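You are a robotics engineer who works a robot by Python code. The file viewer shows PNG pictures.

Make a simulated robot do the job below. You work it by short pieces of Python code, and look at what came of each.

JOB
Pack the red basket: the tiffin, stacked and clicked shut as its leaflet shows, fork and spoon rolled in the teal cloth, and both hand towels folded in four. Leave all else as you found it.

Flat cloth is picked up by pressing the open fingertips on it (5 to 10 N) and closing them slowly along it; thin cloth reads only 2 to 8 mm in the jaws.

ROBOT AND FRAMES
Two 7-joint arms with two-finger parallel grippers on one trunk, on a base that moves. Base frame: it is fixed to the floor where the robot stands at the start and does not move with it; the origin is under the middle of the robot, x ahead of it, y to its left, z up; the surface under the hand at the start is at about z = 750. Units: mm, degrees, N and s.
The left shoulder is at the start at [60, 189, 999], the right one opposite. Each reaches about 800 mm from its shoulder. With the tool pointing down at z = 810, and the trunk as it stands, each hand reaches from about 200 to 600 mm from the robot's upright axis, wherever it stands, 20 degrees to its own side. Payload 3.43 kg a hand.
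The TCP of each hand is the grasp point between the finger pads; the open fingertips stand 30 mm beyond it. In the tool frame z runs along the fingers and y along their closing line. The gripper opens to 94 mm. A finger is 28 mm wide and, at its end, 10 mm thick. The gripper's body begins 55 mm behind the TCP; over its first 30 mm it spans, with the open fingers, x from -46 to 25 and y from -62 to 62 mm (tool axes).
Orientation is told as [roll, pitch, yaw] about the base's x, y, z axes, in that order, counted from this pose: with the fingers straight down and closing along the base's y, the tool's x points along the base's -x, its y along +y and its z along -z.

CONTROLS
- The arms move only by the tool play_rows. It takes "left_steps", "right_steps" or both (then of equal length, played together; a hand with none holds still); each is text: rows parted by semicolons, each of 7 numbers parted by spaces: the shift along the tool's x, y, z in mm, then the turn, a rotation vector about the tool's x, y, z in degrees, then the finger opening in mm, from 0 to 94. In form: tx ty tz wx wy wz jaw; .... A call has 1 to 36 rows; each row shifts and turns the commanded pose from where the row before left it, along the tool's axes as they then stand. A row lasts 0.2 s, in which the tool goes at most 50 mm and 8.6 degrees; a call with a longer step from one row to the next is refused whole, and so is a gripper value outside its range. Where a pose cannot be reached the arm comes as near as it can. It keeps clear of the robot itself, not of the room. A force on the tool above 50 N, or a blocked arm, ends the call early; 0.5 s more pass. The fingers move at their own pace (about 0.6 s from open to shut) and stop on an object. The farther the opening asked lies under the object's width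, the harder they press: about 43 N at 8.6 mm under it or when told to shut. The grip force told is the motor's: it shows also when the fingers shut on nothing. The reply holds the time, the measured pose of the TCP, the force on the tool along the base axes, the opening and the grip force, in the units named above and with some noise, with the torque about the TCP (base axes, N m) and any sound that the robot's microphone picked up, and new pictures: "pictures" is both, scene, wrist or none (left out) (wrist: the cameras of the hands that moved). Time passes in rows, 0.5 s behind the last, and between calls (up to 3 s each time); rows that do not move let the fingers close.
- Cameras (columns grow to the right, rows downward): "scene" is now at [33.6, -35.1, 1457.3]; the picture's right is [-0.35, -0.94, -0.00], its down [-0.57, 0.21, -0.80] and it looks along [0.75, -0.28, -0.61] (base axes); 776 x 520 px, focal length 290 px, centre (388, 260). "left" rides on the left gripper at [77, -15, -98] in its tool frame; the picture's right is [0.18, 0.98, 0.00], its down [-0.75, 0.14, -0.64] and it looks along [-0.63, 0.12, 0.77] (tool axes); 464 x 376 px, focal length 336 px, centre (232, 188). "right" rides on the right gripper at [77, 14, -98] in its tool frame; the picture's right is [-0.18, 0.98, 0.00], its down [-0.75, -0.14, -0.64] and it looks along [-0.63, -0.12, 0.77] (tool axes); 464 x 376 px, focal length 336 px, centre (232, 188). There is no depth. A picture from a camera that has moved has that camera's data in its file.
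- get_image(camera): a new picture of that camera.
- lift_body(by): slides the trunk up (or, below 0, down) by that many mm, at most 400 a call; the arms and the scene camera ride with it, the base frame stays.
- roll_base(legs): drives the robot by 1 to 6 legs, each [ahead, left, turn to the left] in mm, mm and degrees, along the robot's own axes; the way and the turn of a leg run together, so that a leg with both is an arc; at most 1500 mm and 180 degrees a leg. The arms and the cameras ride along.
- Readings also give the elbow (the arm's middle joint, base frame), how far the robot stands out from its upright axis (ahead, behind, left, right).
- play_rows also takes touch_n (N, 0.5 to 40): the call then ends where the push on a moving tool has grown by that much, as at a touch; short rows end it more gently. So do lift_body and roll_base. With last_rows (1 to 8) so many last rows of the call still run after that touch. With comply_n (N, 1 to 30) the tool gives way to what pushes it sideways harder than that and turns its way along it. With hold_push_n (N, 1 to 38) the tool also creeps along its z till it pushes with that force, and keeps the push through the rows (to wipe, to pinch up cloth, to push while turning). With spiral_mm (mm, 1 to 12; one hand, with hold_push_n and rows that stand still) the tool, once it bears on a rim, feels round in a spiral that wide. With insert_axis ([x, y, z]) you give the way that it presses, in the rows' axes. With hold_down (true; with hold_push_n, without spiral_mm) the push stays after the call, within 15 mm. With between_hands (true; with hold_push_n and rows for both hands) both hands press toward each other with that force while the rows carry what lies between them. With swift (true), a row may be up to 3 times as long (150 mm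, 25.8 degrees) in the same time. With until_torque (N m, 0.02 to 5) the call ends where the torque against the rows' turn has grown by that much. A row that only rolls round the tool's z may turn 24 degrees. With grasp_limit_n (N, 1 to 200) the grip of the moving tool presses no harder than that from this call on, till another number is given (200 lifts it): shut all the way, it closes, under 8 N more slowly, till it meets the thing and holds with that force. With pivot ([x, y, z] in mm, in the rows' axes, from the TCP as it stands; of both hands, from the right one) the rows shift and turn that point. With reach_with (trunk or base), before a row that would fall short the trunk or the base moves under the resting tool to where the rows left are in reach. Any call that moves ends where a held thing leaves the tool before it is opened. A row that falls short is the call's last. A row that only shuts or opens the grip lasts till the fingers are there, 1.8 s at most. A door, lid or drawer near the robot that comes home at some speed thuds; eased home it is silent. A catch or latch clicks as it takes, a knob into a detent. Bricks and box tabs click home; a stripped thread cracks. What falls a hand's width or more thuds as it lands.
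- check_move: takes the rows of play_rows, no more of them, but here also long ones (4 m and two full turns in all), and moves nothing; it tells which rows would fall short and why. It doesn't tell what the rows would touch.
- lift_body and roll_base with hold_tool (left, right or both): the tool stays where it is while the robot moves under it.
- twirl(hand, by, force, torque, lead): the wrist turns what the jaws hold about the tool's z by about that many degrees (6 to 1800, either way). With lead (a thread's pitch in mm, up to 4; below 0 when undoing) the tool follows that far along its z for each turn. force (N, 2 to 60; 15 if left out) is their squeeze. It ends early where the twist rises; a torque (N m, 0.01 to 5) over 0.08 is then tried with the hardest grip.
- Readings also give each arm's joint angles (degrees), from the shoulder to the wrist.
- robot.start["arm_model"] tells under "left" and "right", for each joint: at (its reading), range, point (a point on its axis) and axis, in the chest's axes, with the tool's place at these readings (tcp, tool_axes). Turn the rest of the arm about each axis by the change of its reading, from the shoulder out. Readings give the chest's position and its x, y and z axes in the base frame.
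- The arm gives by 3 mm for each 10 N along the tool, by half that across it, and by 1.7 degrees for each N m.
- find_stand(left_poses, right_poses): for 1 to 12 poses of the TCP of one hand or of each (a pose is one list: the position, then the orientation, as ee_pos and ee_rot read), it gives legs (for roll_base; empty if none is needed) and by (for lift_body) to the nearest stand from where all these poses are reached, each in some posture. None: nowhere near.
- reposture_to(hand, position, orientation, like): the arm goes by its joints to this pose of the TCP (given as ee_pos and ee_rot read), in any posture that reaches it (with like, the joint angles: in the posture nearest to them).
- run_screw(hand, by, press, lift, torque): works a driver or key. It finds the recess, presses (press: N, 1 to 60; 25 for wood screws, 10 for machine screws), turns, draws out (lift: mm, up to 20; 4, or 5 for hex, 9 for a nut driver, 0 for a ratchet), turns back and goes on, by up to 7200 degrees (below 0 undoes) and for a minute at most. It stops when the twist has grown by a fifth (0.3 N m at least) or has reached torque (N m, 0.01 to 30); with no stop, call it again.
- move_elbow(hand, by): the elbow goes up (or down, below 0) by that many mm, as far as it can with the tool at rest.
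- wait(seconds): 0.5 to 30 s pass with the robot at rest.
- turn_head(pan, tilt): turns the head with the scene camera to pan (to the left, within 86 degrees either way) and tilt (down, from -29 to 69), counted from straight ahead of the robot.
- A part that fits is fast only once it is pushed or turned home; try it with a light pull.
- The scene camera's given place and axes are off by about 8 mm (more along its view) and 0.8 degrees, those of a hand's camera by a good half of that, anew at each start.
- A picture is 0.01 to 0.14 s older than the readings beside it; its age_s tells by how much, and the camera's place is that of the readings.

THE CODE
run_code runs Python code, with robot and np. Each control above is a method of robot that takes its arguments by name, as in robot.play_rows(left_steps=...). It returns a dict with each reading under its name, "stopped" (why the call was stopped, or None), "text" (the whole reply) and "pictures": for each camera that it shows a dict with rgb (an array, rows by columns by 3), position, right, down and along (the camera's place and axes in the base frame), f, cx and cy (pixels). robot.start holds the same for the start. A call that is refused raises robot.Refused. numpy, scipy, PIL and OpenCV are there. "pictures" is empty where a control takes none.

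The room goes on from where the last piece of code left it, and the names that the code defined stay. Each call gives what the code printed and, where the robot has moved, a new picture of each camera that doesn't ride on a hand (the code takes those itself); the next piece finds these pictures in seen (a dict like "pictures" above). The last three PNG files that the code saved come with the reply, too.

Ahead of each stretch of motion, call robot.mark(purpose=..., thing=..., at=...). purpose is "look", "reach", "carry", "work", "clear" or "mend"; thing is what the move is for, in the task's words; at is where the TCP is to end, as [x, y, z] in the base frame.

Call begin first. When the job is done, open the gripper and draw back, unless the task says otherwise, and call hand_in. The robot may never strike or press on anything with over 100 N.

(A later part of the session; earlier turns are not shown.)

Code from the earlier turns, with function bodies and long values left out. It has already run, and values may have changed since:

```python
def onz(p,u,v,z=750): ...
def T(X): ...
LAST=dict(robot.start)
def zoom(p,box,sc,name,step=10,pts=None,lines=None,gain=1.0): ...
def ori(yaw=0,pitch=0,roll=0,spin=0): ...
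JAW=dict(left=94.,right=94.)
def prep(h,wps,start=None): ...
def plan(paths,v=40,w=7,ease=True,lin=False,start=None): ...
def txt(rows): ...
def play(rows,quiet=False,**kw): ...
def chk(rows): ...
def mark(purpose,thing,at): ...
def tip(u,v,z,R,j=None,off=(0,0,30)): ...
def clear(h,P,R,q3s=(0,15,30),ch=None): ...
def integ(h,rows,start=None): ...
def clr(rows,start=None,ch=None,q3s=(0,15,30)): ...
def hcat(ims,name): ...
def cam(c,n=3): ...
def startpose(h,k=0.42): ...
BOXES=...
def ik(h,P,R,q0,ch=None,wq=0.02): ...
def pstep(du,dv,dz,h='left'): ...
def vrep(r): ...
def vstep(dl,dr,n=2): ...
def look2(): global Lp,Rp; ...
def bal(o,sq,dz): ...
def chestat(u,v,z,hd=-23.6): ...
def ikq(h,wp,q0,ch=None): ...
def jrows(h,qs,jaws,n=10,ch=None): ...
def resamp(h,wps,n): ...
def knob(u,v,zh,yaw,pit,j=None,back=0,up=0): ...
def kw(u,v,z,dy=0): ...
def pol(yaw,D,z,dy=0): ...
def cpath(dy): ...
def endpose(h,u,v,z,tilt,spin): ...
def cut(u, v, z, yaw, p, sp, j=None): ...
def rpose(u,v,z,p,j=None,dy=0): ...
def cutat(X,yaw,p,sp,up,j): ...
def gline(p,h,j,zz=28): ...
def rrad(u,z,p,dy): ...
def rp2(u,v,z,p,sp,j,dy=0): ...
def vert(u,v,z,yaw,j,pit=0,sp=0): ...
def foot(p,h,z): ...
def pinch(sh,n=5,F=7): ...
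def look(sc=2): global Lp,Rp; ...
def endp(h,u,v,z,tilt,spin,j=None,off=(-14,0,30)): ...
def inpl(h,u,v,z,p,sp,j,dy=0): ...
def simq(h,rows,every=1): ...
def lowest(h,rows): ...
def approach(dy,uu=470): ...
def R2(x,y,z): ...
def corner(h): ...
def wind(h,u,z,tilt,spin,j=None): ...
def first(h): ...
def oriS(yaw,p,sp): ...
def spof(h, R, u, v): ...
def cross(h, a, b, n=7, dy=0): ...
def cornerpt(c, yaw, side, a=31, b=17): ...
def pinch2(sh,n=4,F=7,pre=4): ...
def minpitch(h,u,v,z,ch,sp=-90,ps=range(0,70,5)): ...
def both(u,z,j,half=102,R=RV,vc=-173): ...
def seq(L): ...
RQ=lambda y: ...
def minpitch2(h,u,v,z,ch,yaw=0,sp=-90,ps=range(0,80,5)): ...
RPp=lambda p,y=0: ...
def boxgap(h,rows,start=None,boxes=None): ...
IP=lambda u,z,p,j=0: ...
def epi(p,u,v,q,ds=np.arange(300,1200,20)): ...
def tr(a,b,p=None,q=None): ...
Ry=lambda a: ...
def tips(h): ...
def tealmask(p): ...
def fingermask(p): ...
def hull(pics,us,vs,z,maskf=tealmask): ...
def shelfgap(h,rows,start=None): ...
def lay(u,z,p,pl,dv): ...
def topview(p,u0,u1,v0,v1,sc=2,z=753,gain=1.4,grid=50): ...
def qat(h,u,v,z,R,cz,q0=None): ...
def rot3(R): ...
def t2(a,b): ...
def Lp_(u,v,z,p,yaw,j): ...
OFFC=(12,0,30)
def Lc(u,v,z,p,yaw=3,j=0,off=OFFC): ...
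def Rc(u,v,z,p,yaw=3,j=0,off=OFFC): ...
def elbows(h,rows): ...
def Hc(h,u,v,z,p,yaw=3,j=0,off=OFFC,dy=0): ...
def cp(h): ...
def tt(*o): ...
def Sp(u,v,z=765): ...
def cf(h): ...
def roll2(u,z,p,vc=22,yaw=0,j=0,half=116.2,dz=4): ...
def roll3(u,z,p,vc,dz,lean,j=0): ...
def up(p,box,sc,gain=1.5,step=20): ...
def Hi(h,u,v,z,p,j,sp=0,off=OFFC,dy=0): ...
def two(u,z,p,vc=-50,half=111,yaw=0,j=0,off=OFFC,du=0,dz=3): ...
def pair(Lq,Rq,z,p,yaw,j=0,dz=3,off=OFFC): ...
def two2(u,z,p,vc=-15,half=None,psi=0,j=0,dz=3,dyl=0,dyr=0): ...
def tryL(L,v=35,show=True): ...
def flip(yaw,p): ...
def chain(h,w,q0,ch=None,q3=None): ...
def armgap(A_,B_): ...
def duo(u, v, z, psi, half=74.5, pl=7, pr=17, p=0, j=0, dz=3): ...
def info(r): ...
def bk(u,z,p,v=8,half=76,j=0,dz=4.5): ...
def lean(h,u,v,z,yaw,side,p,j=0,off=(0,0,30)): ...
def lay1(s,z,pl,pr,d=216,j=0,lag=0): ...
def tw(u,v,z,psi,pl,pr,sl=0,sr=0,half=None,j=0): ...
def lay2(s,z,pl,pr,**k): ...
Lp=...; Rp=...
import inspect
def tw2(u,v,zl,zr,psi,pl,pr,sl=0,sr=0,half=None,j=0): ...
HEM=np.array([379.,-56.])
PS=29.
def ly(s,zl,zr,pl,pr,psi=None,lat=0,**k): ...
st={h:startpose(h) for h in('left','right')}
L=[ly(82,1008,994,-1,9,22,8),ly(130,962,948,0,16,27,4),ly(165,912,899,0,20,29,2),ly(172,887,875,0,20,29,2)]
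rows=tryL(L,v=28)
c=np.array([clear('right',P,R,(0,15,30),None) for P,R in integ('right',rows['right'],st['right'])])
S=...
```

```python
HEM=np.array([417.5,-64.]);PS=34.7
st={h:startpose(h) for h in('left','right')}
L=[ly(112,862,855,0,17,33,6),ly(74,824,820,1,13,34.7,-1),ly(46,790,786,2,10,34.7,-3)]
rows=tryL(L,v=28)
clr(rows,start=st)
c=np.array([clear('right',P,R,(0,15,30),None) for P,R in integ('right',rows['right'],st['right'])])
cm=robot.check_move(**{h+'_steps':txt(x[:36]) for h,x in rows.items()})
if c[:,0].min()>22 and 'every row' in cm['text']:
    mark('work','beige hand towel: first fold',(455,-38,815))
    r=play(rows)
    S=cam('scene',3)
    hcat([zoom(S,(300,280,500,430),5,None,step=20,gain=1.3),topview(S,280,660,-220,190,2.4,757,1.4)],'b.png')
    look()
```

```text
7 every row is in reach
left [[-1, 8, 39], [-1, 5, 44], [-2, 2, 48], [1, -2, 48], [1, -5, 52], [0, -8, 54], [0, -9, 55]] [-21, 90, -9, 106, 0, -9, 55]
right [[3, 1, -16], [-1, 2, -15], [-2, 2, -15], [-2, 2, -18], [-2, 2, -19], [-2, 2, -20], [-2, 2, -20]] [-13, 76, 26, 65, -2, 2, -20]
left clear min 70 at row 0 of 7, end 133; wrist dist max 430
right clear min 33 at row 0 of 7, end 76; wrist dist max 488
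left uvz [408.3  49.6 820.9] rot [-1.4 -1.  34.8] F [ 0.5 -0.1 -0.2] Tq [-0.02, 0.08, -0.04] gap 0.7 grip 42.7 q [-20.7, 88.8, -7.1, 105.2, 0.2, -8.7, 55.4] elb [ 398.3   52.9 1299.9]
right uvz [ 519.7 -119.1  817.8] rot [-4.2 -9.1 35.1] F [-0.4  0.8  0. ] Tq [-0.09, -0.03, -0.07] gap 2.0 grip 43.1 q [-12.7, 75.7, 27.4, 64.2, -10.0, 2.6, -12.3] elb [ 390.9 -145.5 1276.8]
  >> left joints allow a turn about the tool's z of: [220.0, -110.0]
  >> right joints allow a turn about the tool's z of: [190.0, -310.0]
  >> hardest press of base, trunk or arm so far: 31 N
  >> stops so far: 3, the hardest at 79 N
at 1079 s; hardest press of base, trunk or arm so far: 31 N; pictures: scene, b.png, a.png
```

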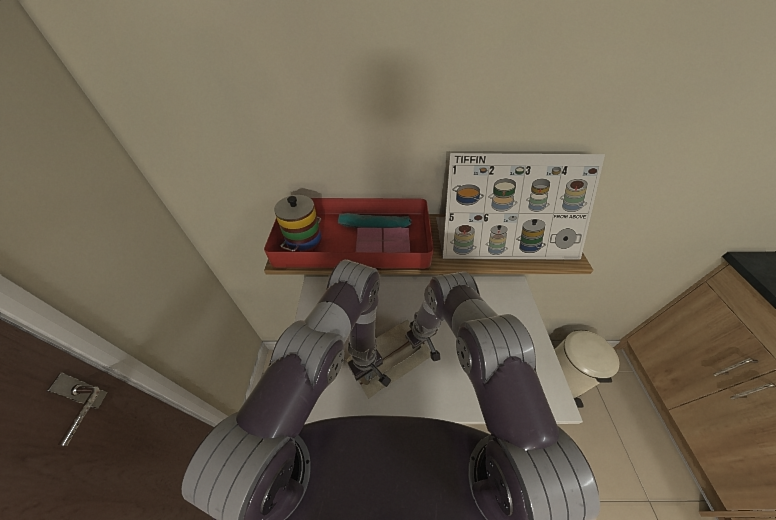

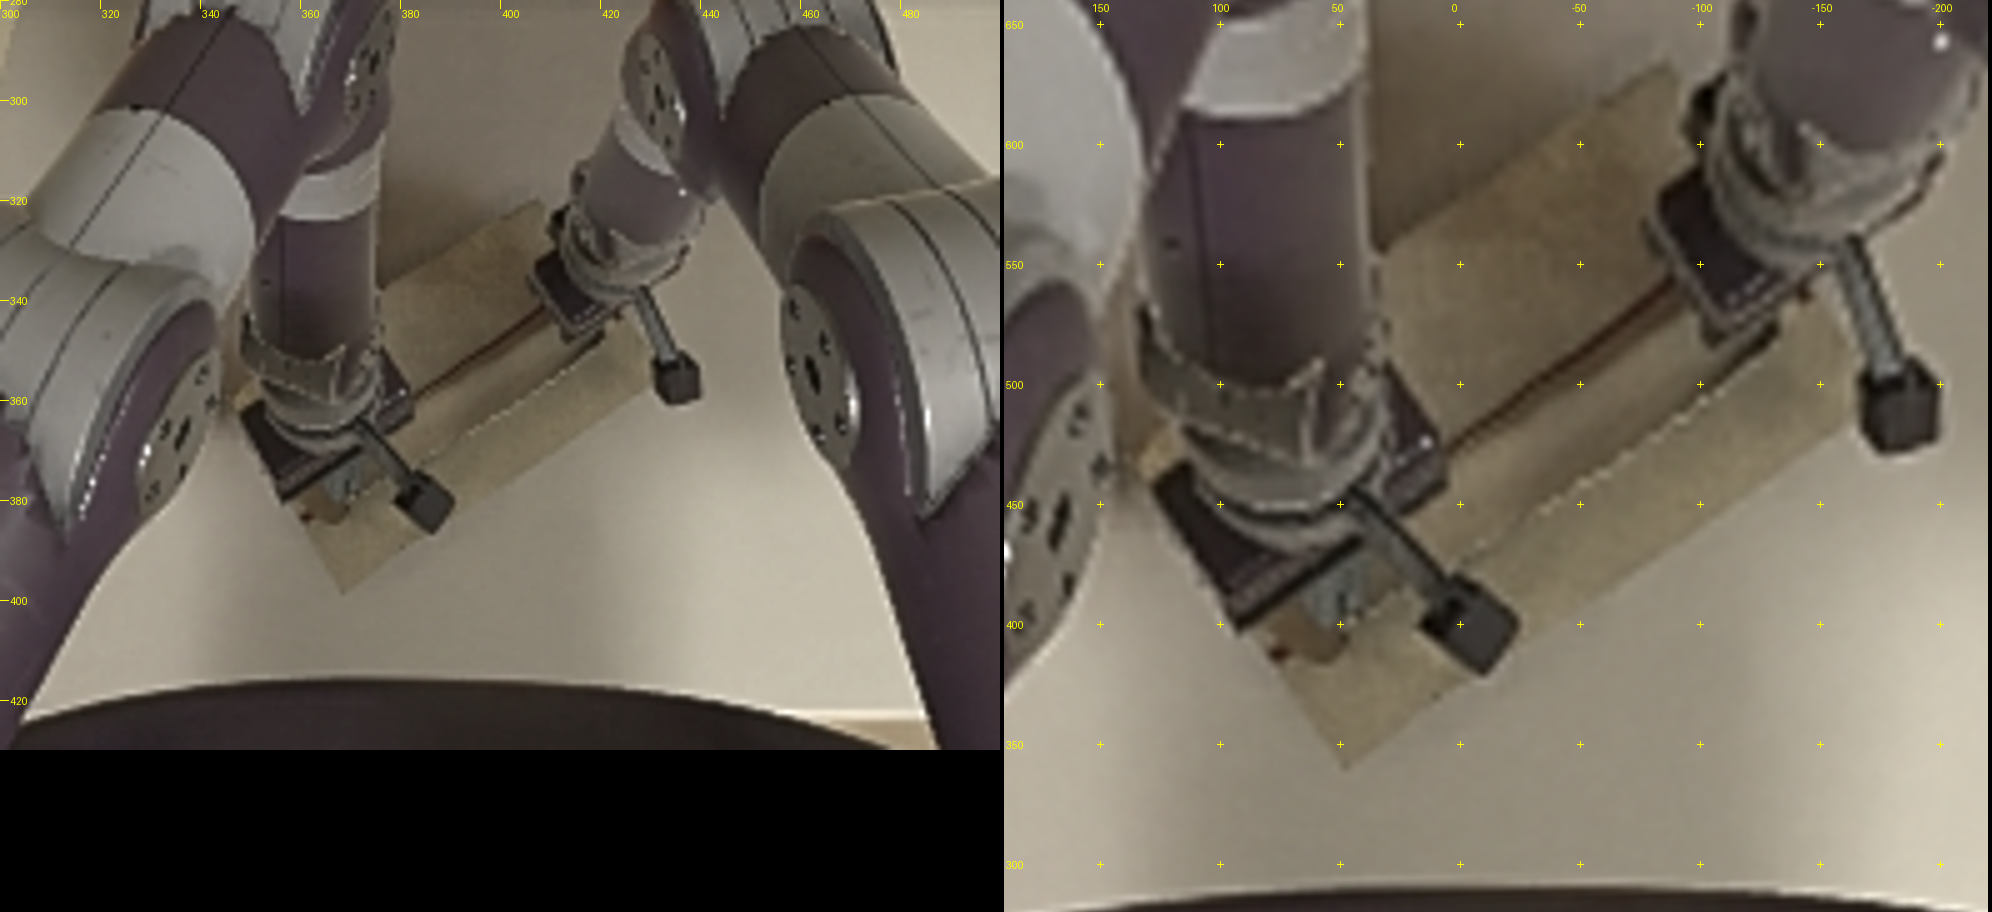

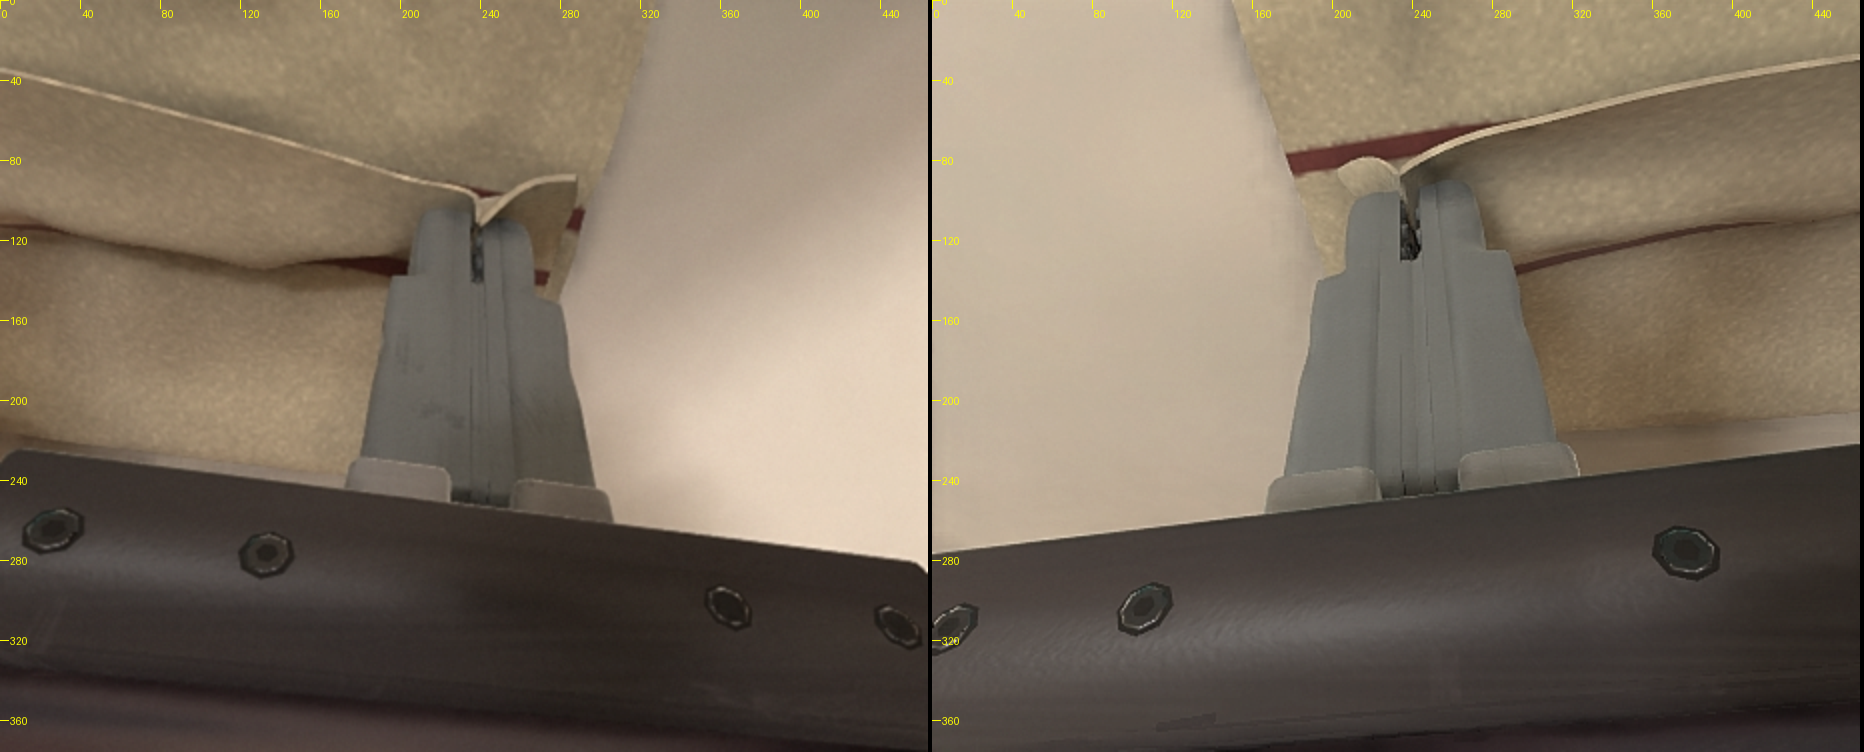

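```python
def sl(X):
    f=np.array([np.cos(np.radians(PS)),np.sin(np.radians(PS))]);e=np.array([-f[1],f[0]]);d=np.array(X[:2])-HEM
    return np.array([d@f,d@e,X[2]]).round(1)
for h in('left','right'): print(h,'cp',sl(cp(h)))
for n,p,z in [('Lstripe end',(291,110),758),('Ledge',(325,0),758),('Ledge',(279,150),758),('L stripe',(245,97),758),('Ltop corner',(288,88),785),('Ltop corner',(288,88),778),('Ltop edge',(220,94),789),('Ltop edge',(100,60),786),('Ltop edge',(0,35),784),('L topstripe',(180,132),770),('L fold',(100,230),760)]:
    print(n,z,sl(T(onz(Lp,*p,z))))
for n,p,z in [('Rstripe end',(178,82),754),('Redge',(148,0),754),('Redge',(193,135),754),('R stripe',(240,70),754),('Rtop corner',(202,84),778),('Rtop edge',(240,83),784),('Rtop edge',(340,48),782),('Rtop edge',(464,29),780),('R topstripe',(300,132),768),('R fold',(400,210),757)]:
    print(n,z,sl(T(onz(Rp,*p,z))))
print(sl((630,-86,757)),sl((556,32,757)),sl((470,135,757)))
```

```text
left cp [ 45.6  97.9 790.7]
right cp [  45.5 -105.7  786.4]
Lstripe end 758 [ 56.5 128.3 758. ]
Ledge 758 [  4.7 127.  758. ]
Ledge 758 [ 81.9 129.1 758. ]
L stripe 758 [ 54.2 103.3 758. ]
Ltop corner 785 [ 34.  117.2 785. ]
Ltop corner 778 [ 36.9 118.8 778. ]
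Ltop edge 789 [ 40.5  90.  789. ]
Ltop edge 786 [ 37.4  41.1 786. ]
Ltop edge 784 [ 36.1   2.6 784. ]
L topstripe 770 [ 74.1  73.6 770. ]
L fold 760 [173.1  23.7 760. ]
Rstripe end 754 [  54.4 -138.2  754. ]
Redge 754 [  16.4 -138.8  754. ]
Redge 754 [  88.4 -140.1  754. ]
R stripe 754 [  52.9 -107.2  754. ]
Rtop corner 778 [  42.7 -120.5  778. ]
Rtop edge 784 [  40.9 -104.3  784. ]
Rtop edge 782 [ 33.9 -67.3 782. ]
Rtop edge 780 [ 34.8 -26.4 780. ]
R topstripe 768 [ 82.8 -81.6 768. ]
R fold 757 [171.9 -16.3 757. ]
[ 162.2 -139.1  757. ] [168.5   0.1 757. ] [156.4 133.7 757. ]
at 1079 s; hardest press of base, trunk or arm so far: 31 N; pictures: none, as the robot has not moved
```

```python
st={h:startpose(h) for h in('left','right')}
L=[ly(31,777,773,2,9,34.7,-4),ly(25,765,761,2,9,34.7,-4)]
rows=tryL(L,v=16)
mark('work','beige hand towel: first fold',(440,-52,790))
r=play(rows)
S=cam('scene',3)
hcat([zoom(S,(300,280,500,430),5,None,step=20,gain=1.3),topview(S,280,660,-220,190,2.4,757,1.4)],'b.png')
look()
for h in('left','right'): print(h,'cp',sl(cp(h)))
```

```text
4 every row is in reach
left [[1, -9, 56], [0, -10, 57], [0, -11, 58], [0, -11, 59]] [-24, 93, -6, 102, 0, -11, 59]
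right [[-8, 2, -15], [-6, 1, -17], [-7, 1, -17], [-7, 1, -16]] [-11, 81, 25, 64, -7, 1, -16]
left uvz [391.7  37.  794.3] rot [-1.9 -1.  34.8] F [ 0.4 -0.2 -0.3] Tq [-0.0, 0.08, -0.04] gap 0.7 grip 43.1 q [-23.7, 93.0, -6.0, 101.9, -0.5, -11.2, 59.2] elb [ 389.6   37.2 1273. ]
right uvz [ 503.3 -130.1  792.2] rot [-3.6 -8.2 34.9] F [-0.5  0.8 -0.1] Tq [-0.08, -0.05, -0.07] gap 2.0 grip 43.0 q [-11.5, 81.1, 24.1, 65.3, -7.5, 0.4, -15.8] elb [ 392.5 -151.5 1257. ]
  >> left joints allow a turn about the tool's z of: [230.0, -110.0]
  >> right joints allow a turn about the tool's z of: [360.0, -310.0]
  >> hardest press of base, trunk or arm so far: 31 N
  >> stops so far: 3, the hardest at 79 N
left cp [ 24.9  96.7 764.1]
right cp [  25.3 -105.1  760.9]
at 1081 s; hardest press of base, trunk or arm so far: 31 N; pictures: scene, b.png, a.png
```

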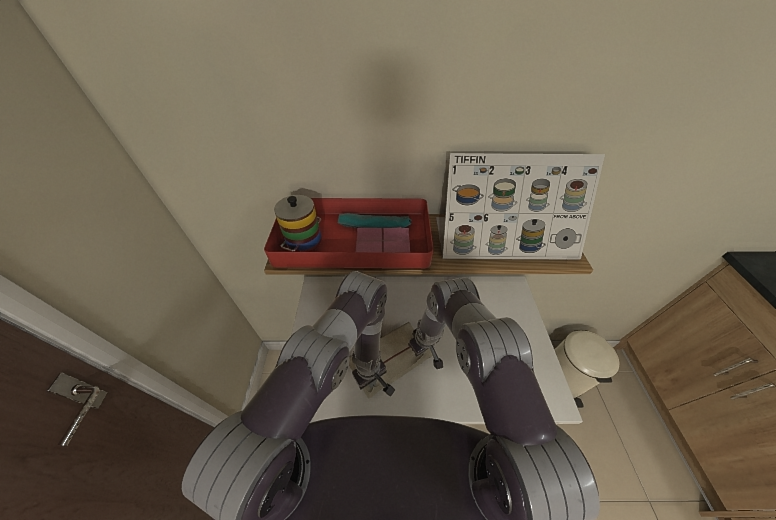

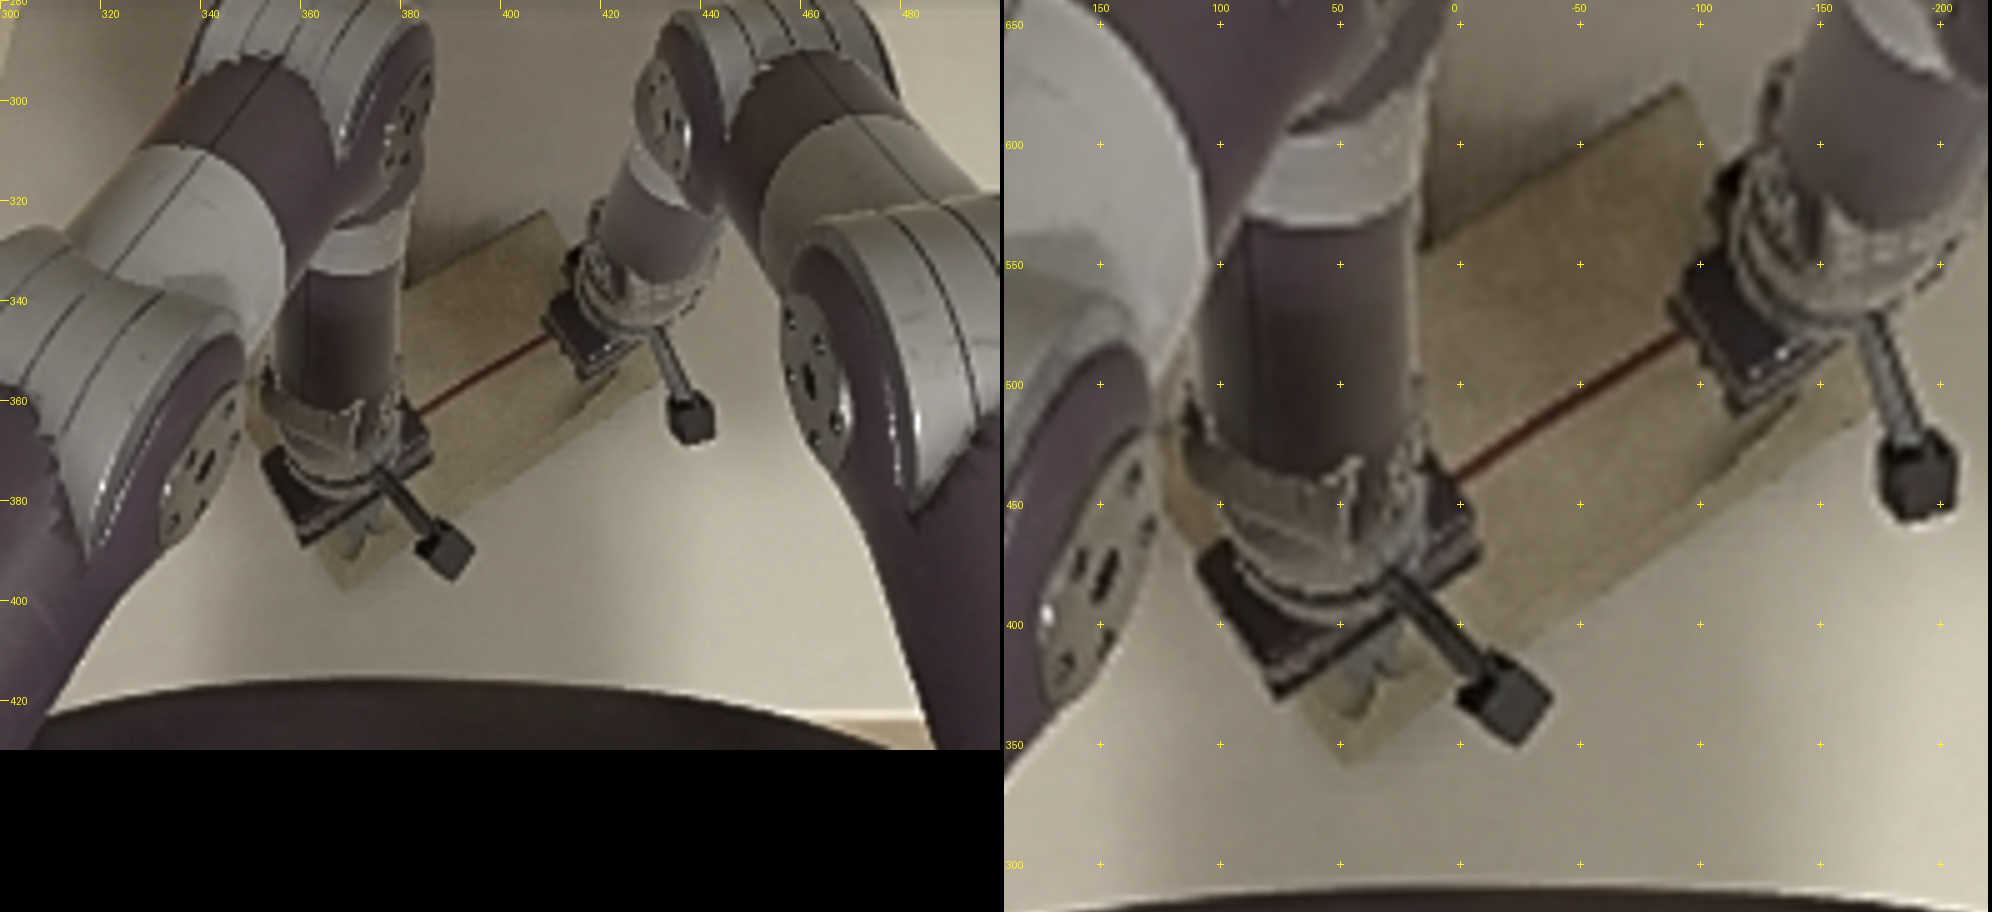

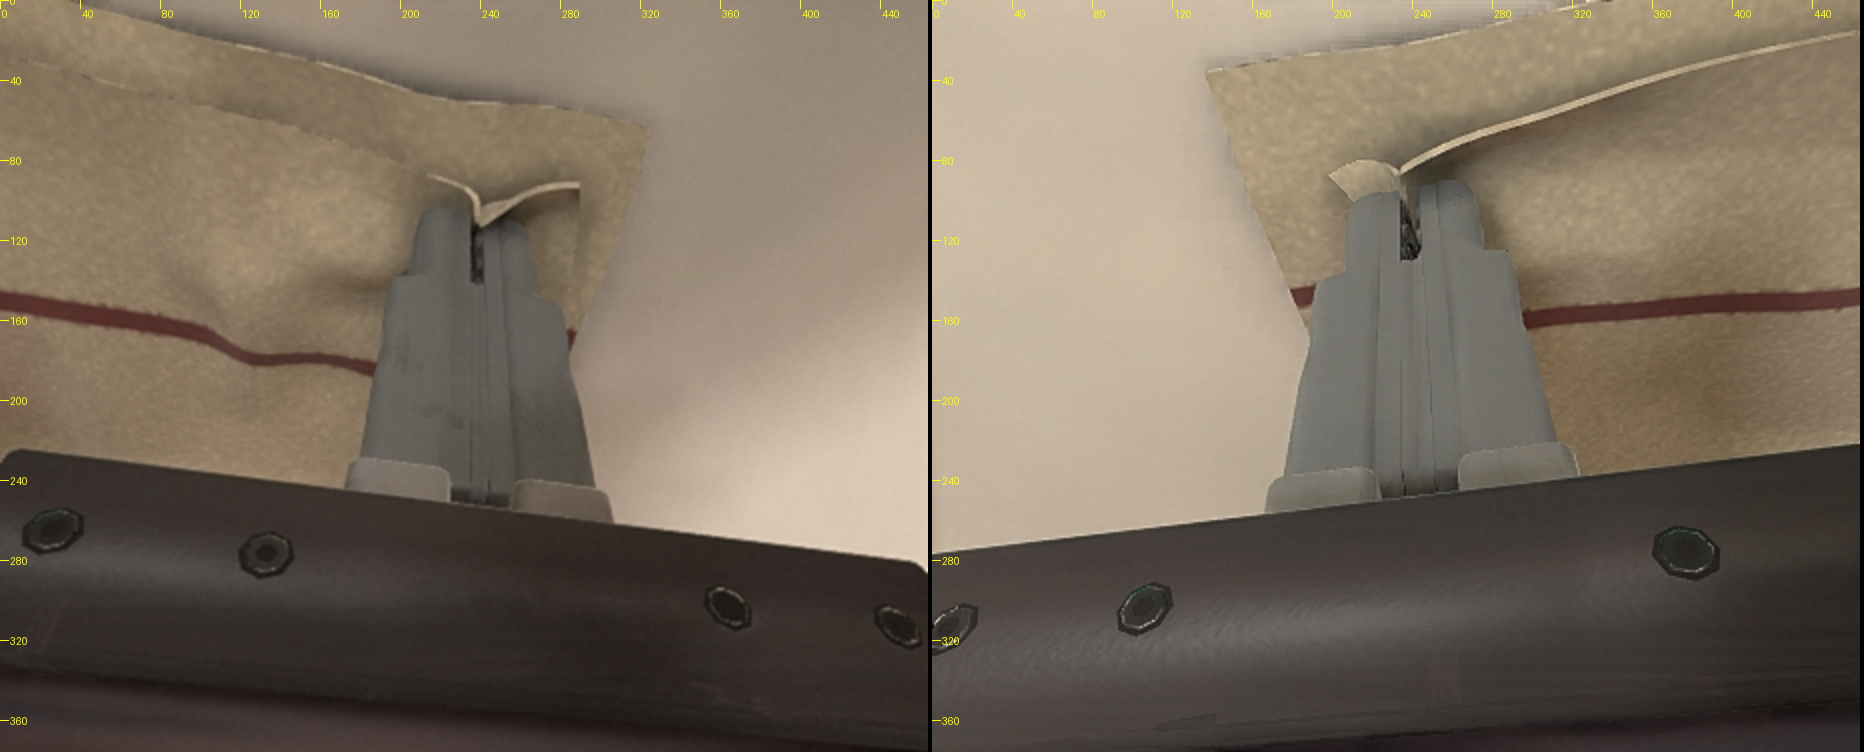

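```python
for n,p,z in [('L hem corner',(323,63),758),('L hem',(200,44),758),('L hem',(50,0),758),('L top',(200,82),760),('L top',(100,50),760),('L top',(20,32),760),('L top corner',(289,92),761),('L stripe',(10,153),760)]:
    print(n,z,sl(T(onz(Lp,*p,z))))
for n,p,z in [('R hem corner',(137,35),754),('R hem',(240,21),754),('R hem',(330,1),754),('R top',(300,58),758),('R top',(380,35),757),('R top',(460,17),756),('R top corner',(198,87),757),('R stripe',(460,148),756)]:
    print(n,z,sl(T(onz(Rp,*p,z))))
print(sl((624,-92,757)),sl((556,15,757)))
```

```text
L hem corner 758 [  0.9 126.5 758. ]
L hem 758 [  3.4  78.  758. ]
L hem 758 [ -0.9  22.7 758. ]
L top 760 [ 17.6  80.  760. ]
L top 760 [ 12.8  40.2 760. ]
L top 760 [ 12.1  10.5 760. ]
L top corner 761 [ 13.9 116.4 761. ]
L stripe 760 [ 72.9  -7.2 760. ]
R hem corner 754 [  -1.7 -137.6  754. ]
R hem 754 [  -0.2 -100.2  754. ]
R hem 754 [ -1.4 -70.  754. ]
R top 758 [ 14.7 -80.7 758. ]
R top 757 [ 11.4 -53.5 757. ]
R top 756 [ 10.2 -28.4 756. ]
R top corner 757 [  20.7 -120.5  757. ]
R stripe 756 [ 71.4 -10.8 756. ]
[ 153.8 -140.6  757. ] [158.8 -13.9 757. ]
at 1081 s; hardest press of base, trunk or arm so far: 31 N; pictures: none, as the robot has not moved
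```

```python
def SLp(s,lat):
    f=np.array([np.cos(np.radians(PS)),np.sin(np.radians(PS))]);e=np.array([-f[1],f[0]]);return HEM+s*f+lat*e
for pl in(5,3,1,0,-2,-4):
    q=SLp(155,-5);P,R,_=tip(q[0],q[1],762.5,ori(PS-180,pl),26,OFFC)
    P2,R2,_=tip(q[0],q[1],800,ori(PS-180,pl),26,OFFC)
    print(pl,q.round(0),[round(clear('left',P,R,(a,),None)[0]) for a in(0,15,30)],round(clear('left',P2,R2,(0,15,30),None)[0]),np.round(ik('left',P,R,np.array([-20,80,-10,80,0,10,-120.]))[0]))
for pr in(17,20):
    q=SLp(5,-4);P,R,_=tip(q[0],q[1],756,ori(PS,pr),26,OFFC)
    print(pr,q.round(0),np.round(ik('right',P,R,np.array(LAST['right_joint angles']))[0]))
print(BOXES)
```

```text
5 [548.  20.] [33, 36, 41] 13 [ -17.  107.  -11.   53.    7.   34. -134.]
3 [548.  20.] [37, 40, 44] 19 [ -18.  105.  -10.   56.    5.   31. -131.]
1 [548.  20.] [42, 44, 48] 24 [ -19.  104.  -10.   58.    2.   28. -128.]
0 [548.  20.] [45, 47, 50] 27 [ -19.  104.  -10.   59.   -0.   27. -126.]
-2 [548.  20.] [50, 52, 55] 33 [ -20.  103.   -9.   60.   -4.   25. -121.]
-4 [548.  20.] [55, 57, 60] 39 [ -21.  102.   -9.   62.   -9.   22. -116.]
17 [424. -64.] [-22.  77.  34.  75.  -9. -22.  -3.]
20 [424. -64.] [-22.  76.  35.  76. -10. -27.  -4.]
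[((597, -625, 1080), (880, 356, 1103)), ((607, -140, 1100), (860, 340, 1173)), ((640, -596, 1100), (880, -174, 1200)), ((700, -596, 1200), (880, -174, 1370)), ((864, -2000, 0), (2000, 2000, 2500))]
at 1081 s; hardest press of base, trunk or arm so far: 31 N; pictures: none, as the robot has not moved
```

```python
def at(s,lat,z,R,j=26):
    q=SLp(s,lat);return tip(q[0],q[1],z,R,j,OFFC)
def ln(h,s,lat,z,yaw,side,p,j=26):
    q=SLp(s,lat);return lean(h,q[0],q[1],z,yaw,side,p,j,OFFC)
st={h:startpose(h) for h in('left','right')}
Lrel=[ly(26,765,761,2,9,34.7,-4,j=13),ly(27,767,763,2,9,34.7,-4,j=26)]
rel=plan(seq(Lrel),v=2,start=st,ease=False);print(len(rel['left']))
st2={h:integ(h,rel[h],st[h])[-1]+(26,) for h in rel}
print(type(st['left']),len(st['left']))
L=[ly(28,795,791,1,10,34.7,-4,j=26),
   {'left':ln('left',80,98,822,-15,0,0),'right':ln('right',14,-80,800,PS,4,9)},
   {'left':ln('left',135,58,812,-82,0,0),'right':ln('right',5,-38,795,PS,12,3)},
   {'left':at(154,-5,788,ori(PS-180,3)),'right':at(4,-4,780,ori(PS,18))}]
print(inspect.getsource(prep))
```

```text
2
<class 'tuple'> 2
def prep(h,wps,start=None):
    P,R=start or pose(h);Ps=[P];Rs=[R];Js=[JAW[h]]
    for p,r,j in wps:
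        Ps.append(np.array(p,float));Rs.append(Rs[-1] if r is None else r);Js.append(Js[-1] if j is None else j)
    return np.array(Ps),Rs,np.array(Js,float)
at 1081 s; hardest press of base, trunk or arm so far: 31 N; pictures: none, as the robot has not moved
```

```python
st2={h:tuple(integ(h,rel[h],st[h])[-1][:2]) for h in rel}
J0=dict(JAW);JAW['left']=JAW['right']=26
mv=plan(seq(L),v=40,w=8.3,start=st2);JAW.update(J0)
rows={h:rel[h]+[[0]*6+[26]]+mv[h] for h in rel}
chk(rows)
for h in rows: simq(h,rows[h],2)
clr(rows,start=st)
```

```text
27 rows: every row is in reach
left [[0, -11, 59], [0, -11, 58], [0, -8, 52], [-1, -6, 34], [-1, -2, 16], [-4, 1, 1], [-1, 4, -18], [0, 7, -35], [0, 10, -52], [0, 13, -69], [3, 17, -87], [4, 21, -104], [5, 25, -120], [5, 29, -131]] [-18, 103, -17, 67, 5, 29, -131]
right [[-8, 1, -16], [-8, 1, -16], [-9, -1, -14], [-10, -4, -13], [-10, -7, -13], [-10, -10, -12], [-11, -12, -10], [-12, -14, -8], [-12, -16, -6], [-13, -17, -5], [-12, -19, -5], [-11, -21, -4], [-10, -22, -4], [-10, -24, -3]] [-22, 69, 40, 77, -10, -24, -3]
left clear min 25 at row 26 of 27, end 25; wrist dist max 550
right clear min 86 at row 3 of 27, end 143; wrist dist max 492
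at 1081 s; hardest press of base, trunk or arm so far: 31 N; pictures: scene
```

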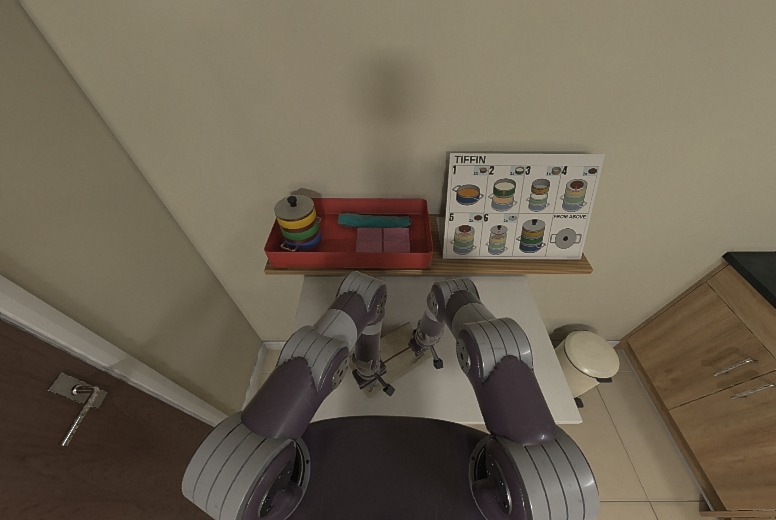

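```python
mark('clear','beige hand towel, folded once',(445,-50,830))
NS=7
r=play({h:rows[h][:NS] for h in rows})
rest={h:rows[h][NS:] for h in rows}
S=cam('scene',3)
hcat([zoom(S,(300,280,500,430),5,None,step=20,gain=1.3),topview(S,280,660,-220,190,2.4,757,1.4)],'b.png')
look()
```

```text
left uvz [411.4  48.1 845.1] rot [-0.4 -0.4 12.1] F [ 0.5 -0.1 -0.6] Tq [-0.0, 0.09, -0.02] gap 25.7 grip 0.0 q [-20.6, 83.8, -5.9, 107.1, -0.9, -5.7, 33.8] elb [ 398.1   52.8 1323.9]
right uvz [ 495.7 -124.2  830.1] rot [ -3.9 -10.5  35.5] F [-0.1  0.6 -0.1] Tq [-0.09, -0.0, -0.02] gap 26.1 grip 0.0 q [-12.2, 72.1, 26.8, 74.9, -5.9, -5.2, -17.1] elb [ 393.1 -147.9 1298.1]
  >> left joints allow a turn about the tool's z of: [200.0, -140.0]
  >> right joints allow a turn about the tool's z of: [190.0, -310.0]
  >> hardest press of base, trunk or arm so far: 31 N
  >> stops so far: 3, the hardest at 79 N
at 1083 s; hardest press of base, trunk or arm so far: 31 N; pictures: scene, b.png, a.png
```

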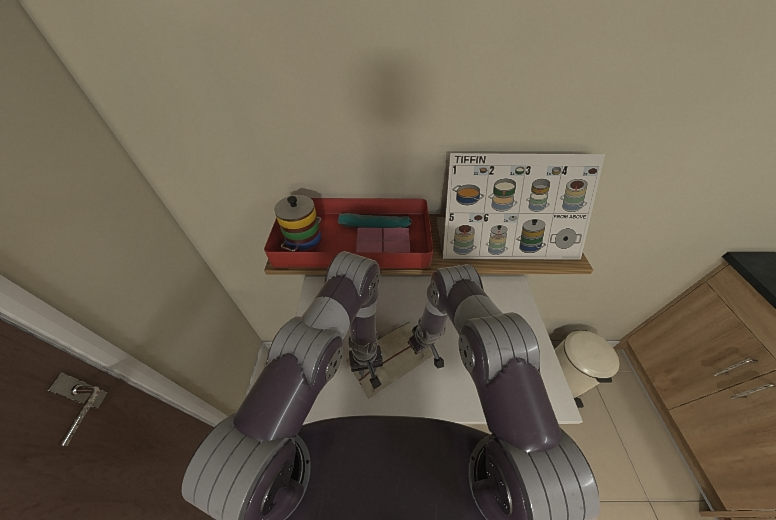

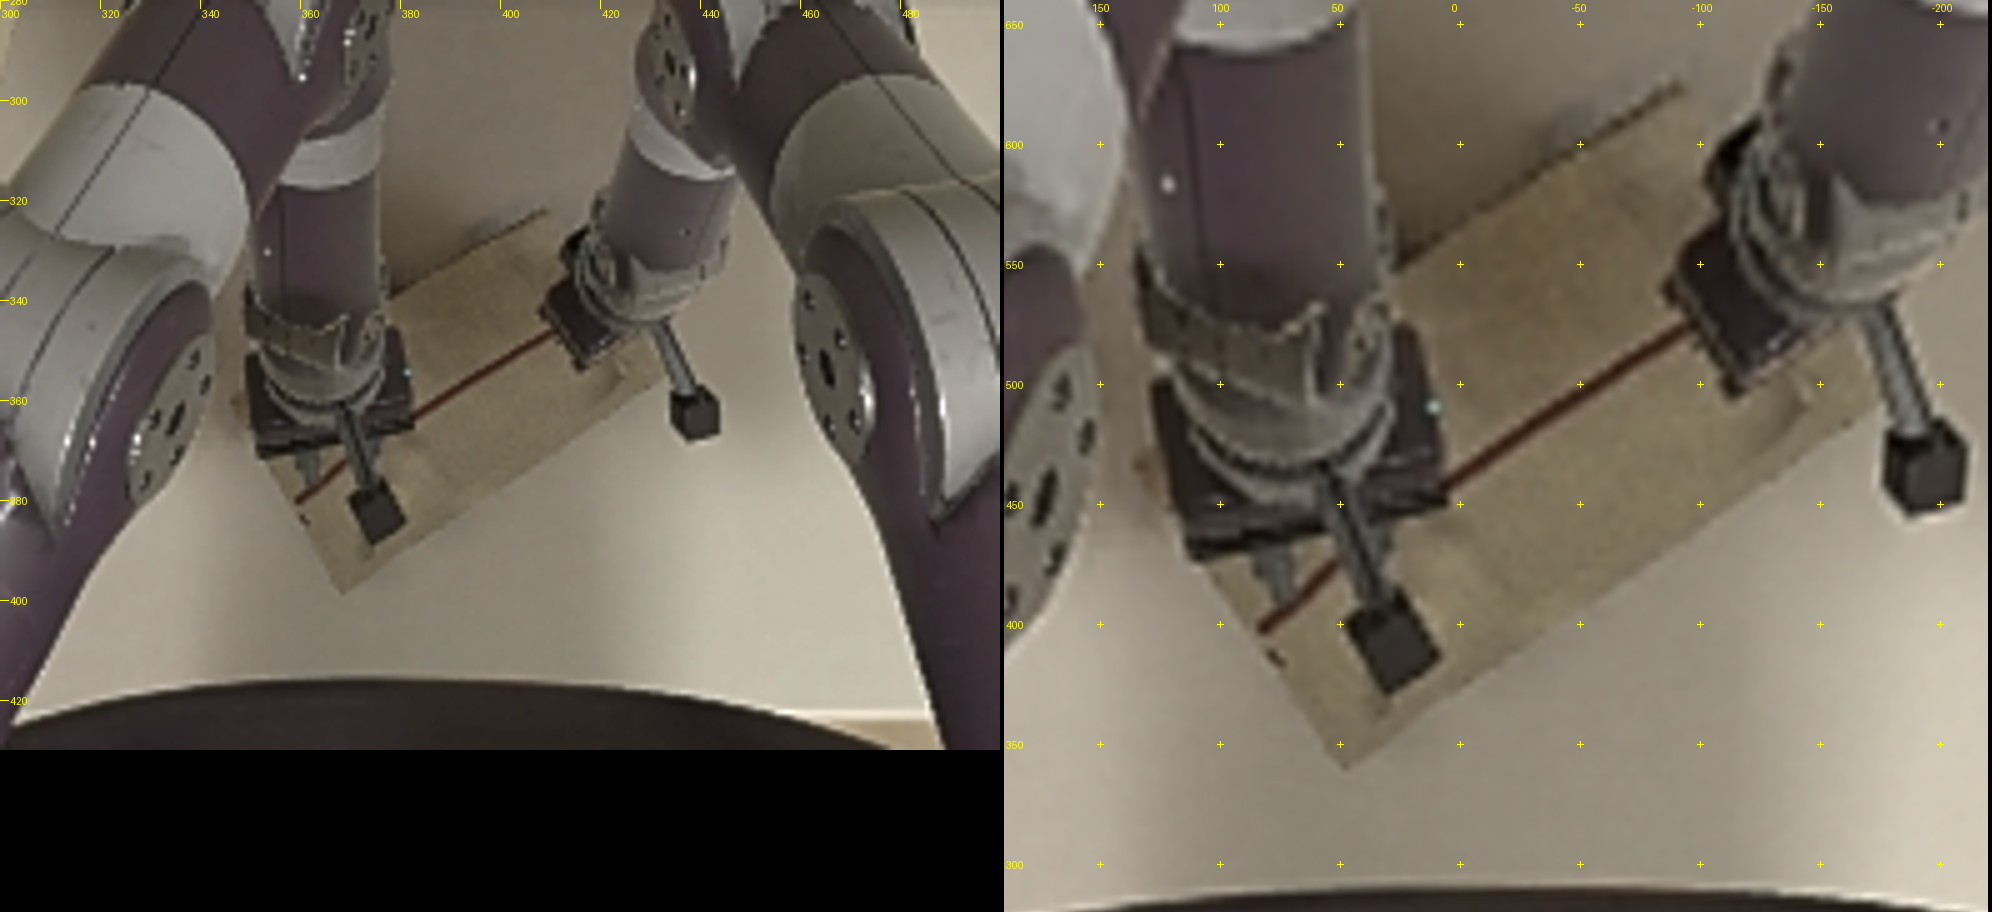

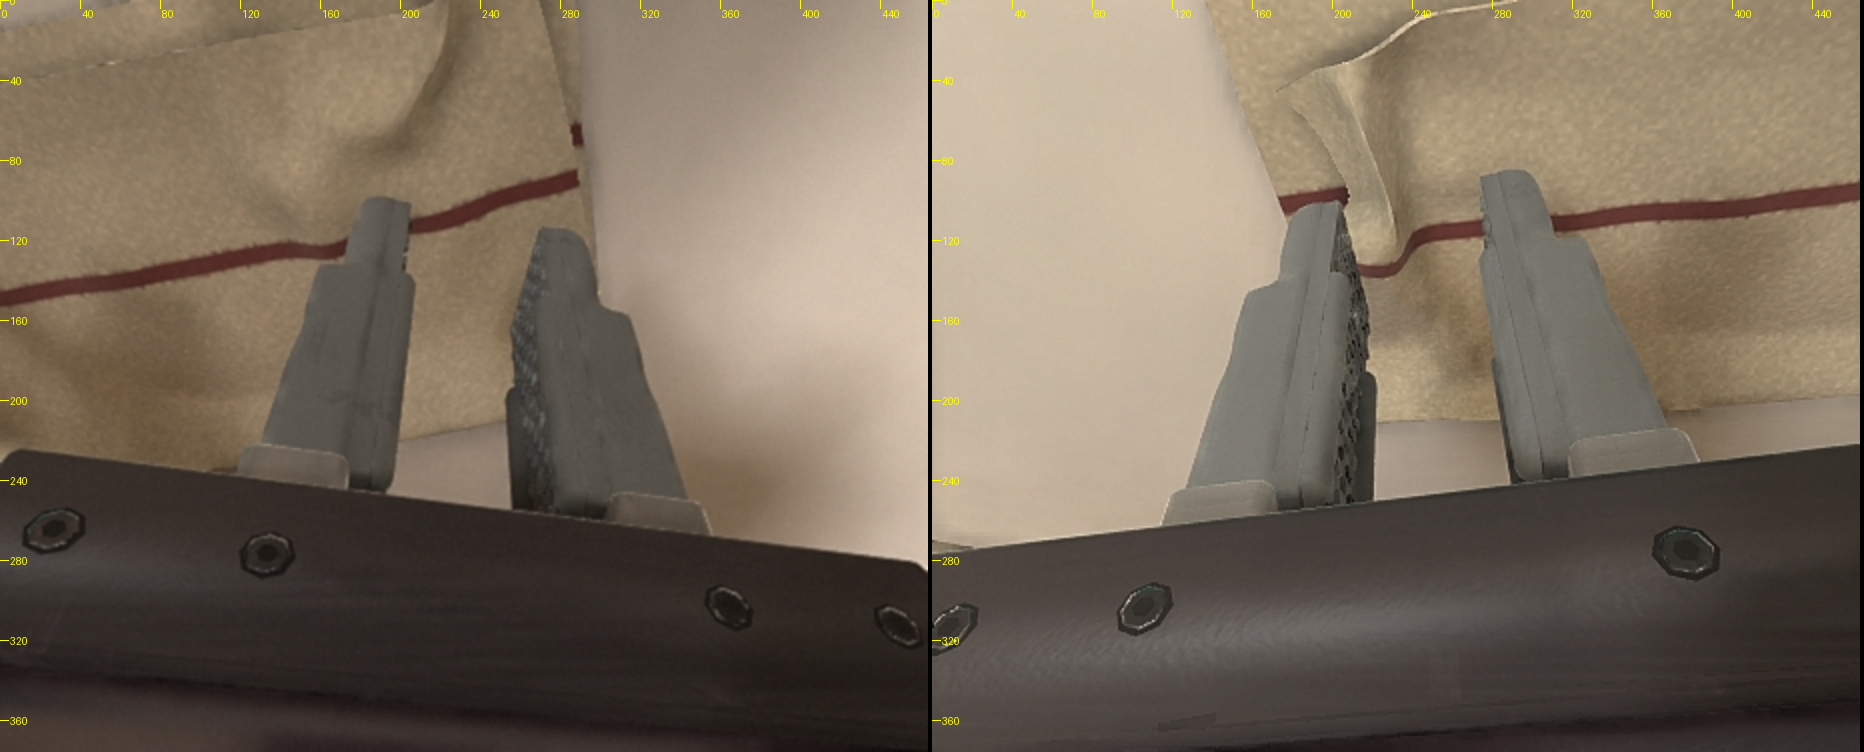

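```python
mark('reach','beige hand towel: its midline, for the second fold',(485,-22,812))
r=play(rest)
S=cam('scene',3)
hcat([zoom(S,(300,280,500,430),5,None,step=20,gain=1.3),topview(S,280,660,-220,190,2.4,757,1.4)],'b.png')
look()
for h in('left','right'): print(h,'cp',sl(cp(h)))
```

```text
left uvz [539.   13.9 819. ] rot [  -0.1   -3.  -145.4] F [ 0.5  0.1 -0.3] Tq [-0.04, 0.09, -0.02] gap 25.7 grip 0.1 q [-18.0, 100.7, -13.0, 65.0, 4.7, 29.1, -131.3] elb [ 398.    68.  1249.9]
right uvz [424.3 -63.7 811.7] rot [ -0.3 -17.9  35.1] F [-0.3  0.6 -0.2] Tq [-0.08, -0.02, -0.03] gap 26.1 grip 0.1 q [-22.4, 71.8, 34.1, 81.4, -8.5, -25.1, -4.5] elb [ 369.8  -99.4 1280.9]
  >> left joints allow a turn about the tool's z of: [40.0, -300.0]
  >> right joints allow a turn about the tool's z of: [170.0, -170.0]
  >> hardest press of base, trunk or arm so far: 31 N
  >> stops so far: 3, the hardest at 79 N
left cp [154.7  -5.1 788.4]
right cp [  3.6  -3.8 779.5]
at 1087 s; hardest press of base, trunk or arm so far: 31 N; pictures: scene, b.png, a.png
```

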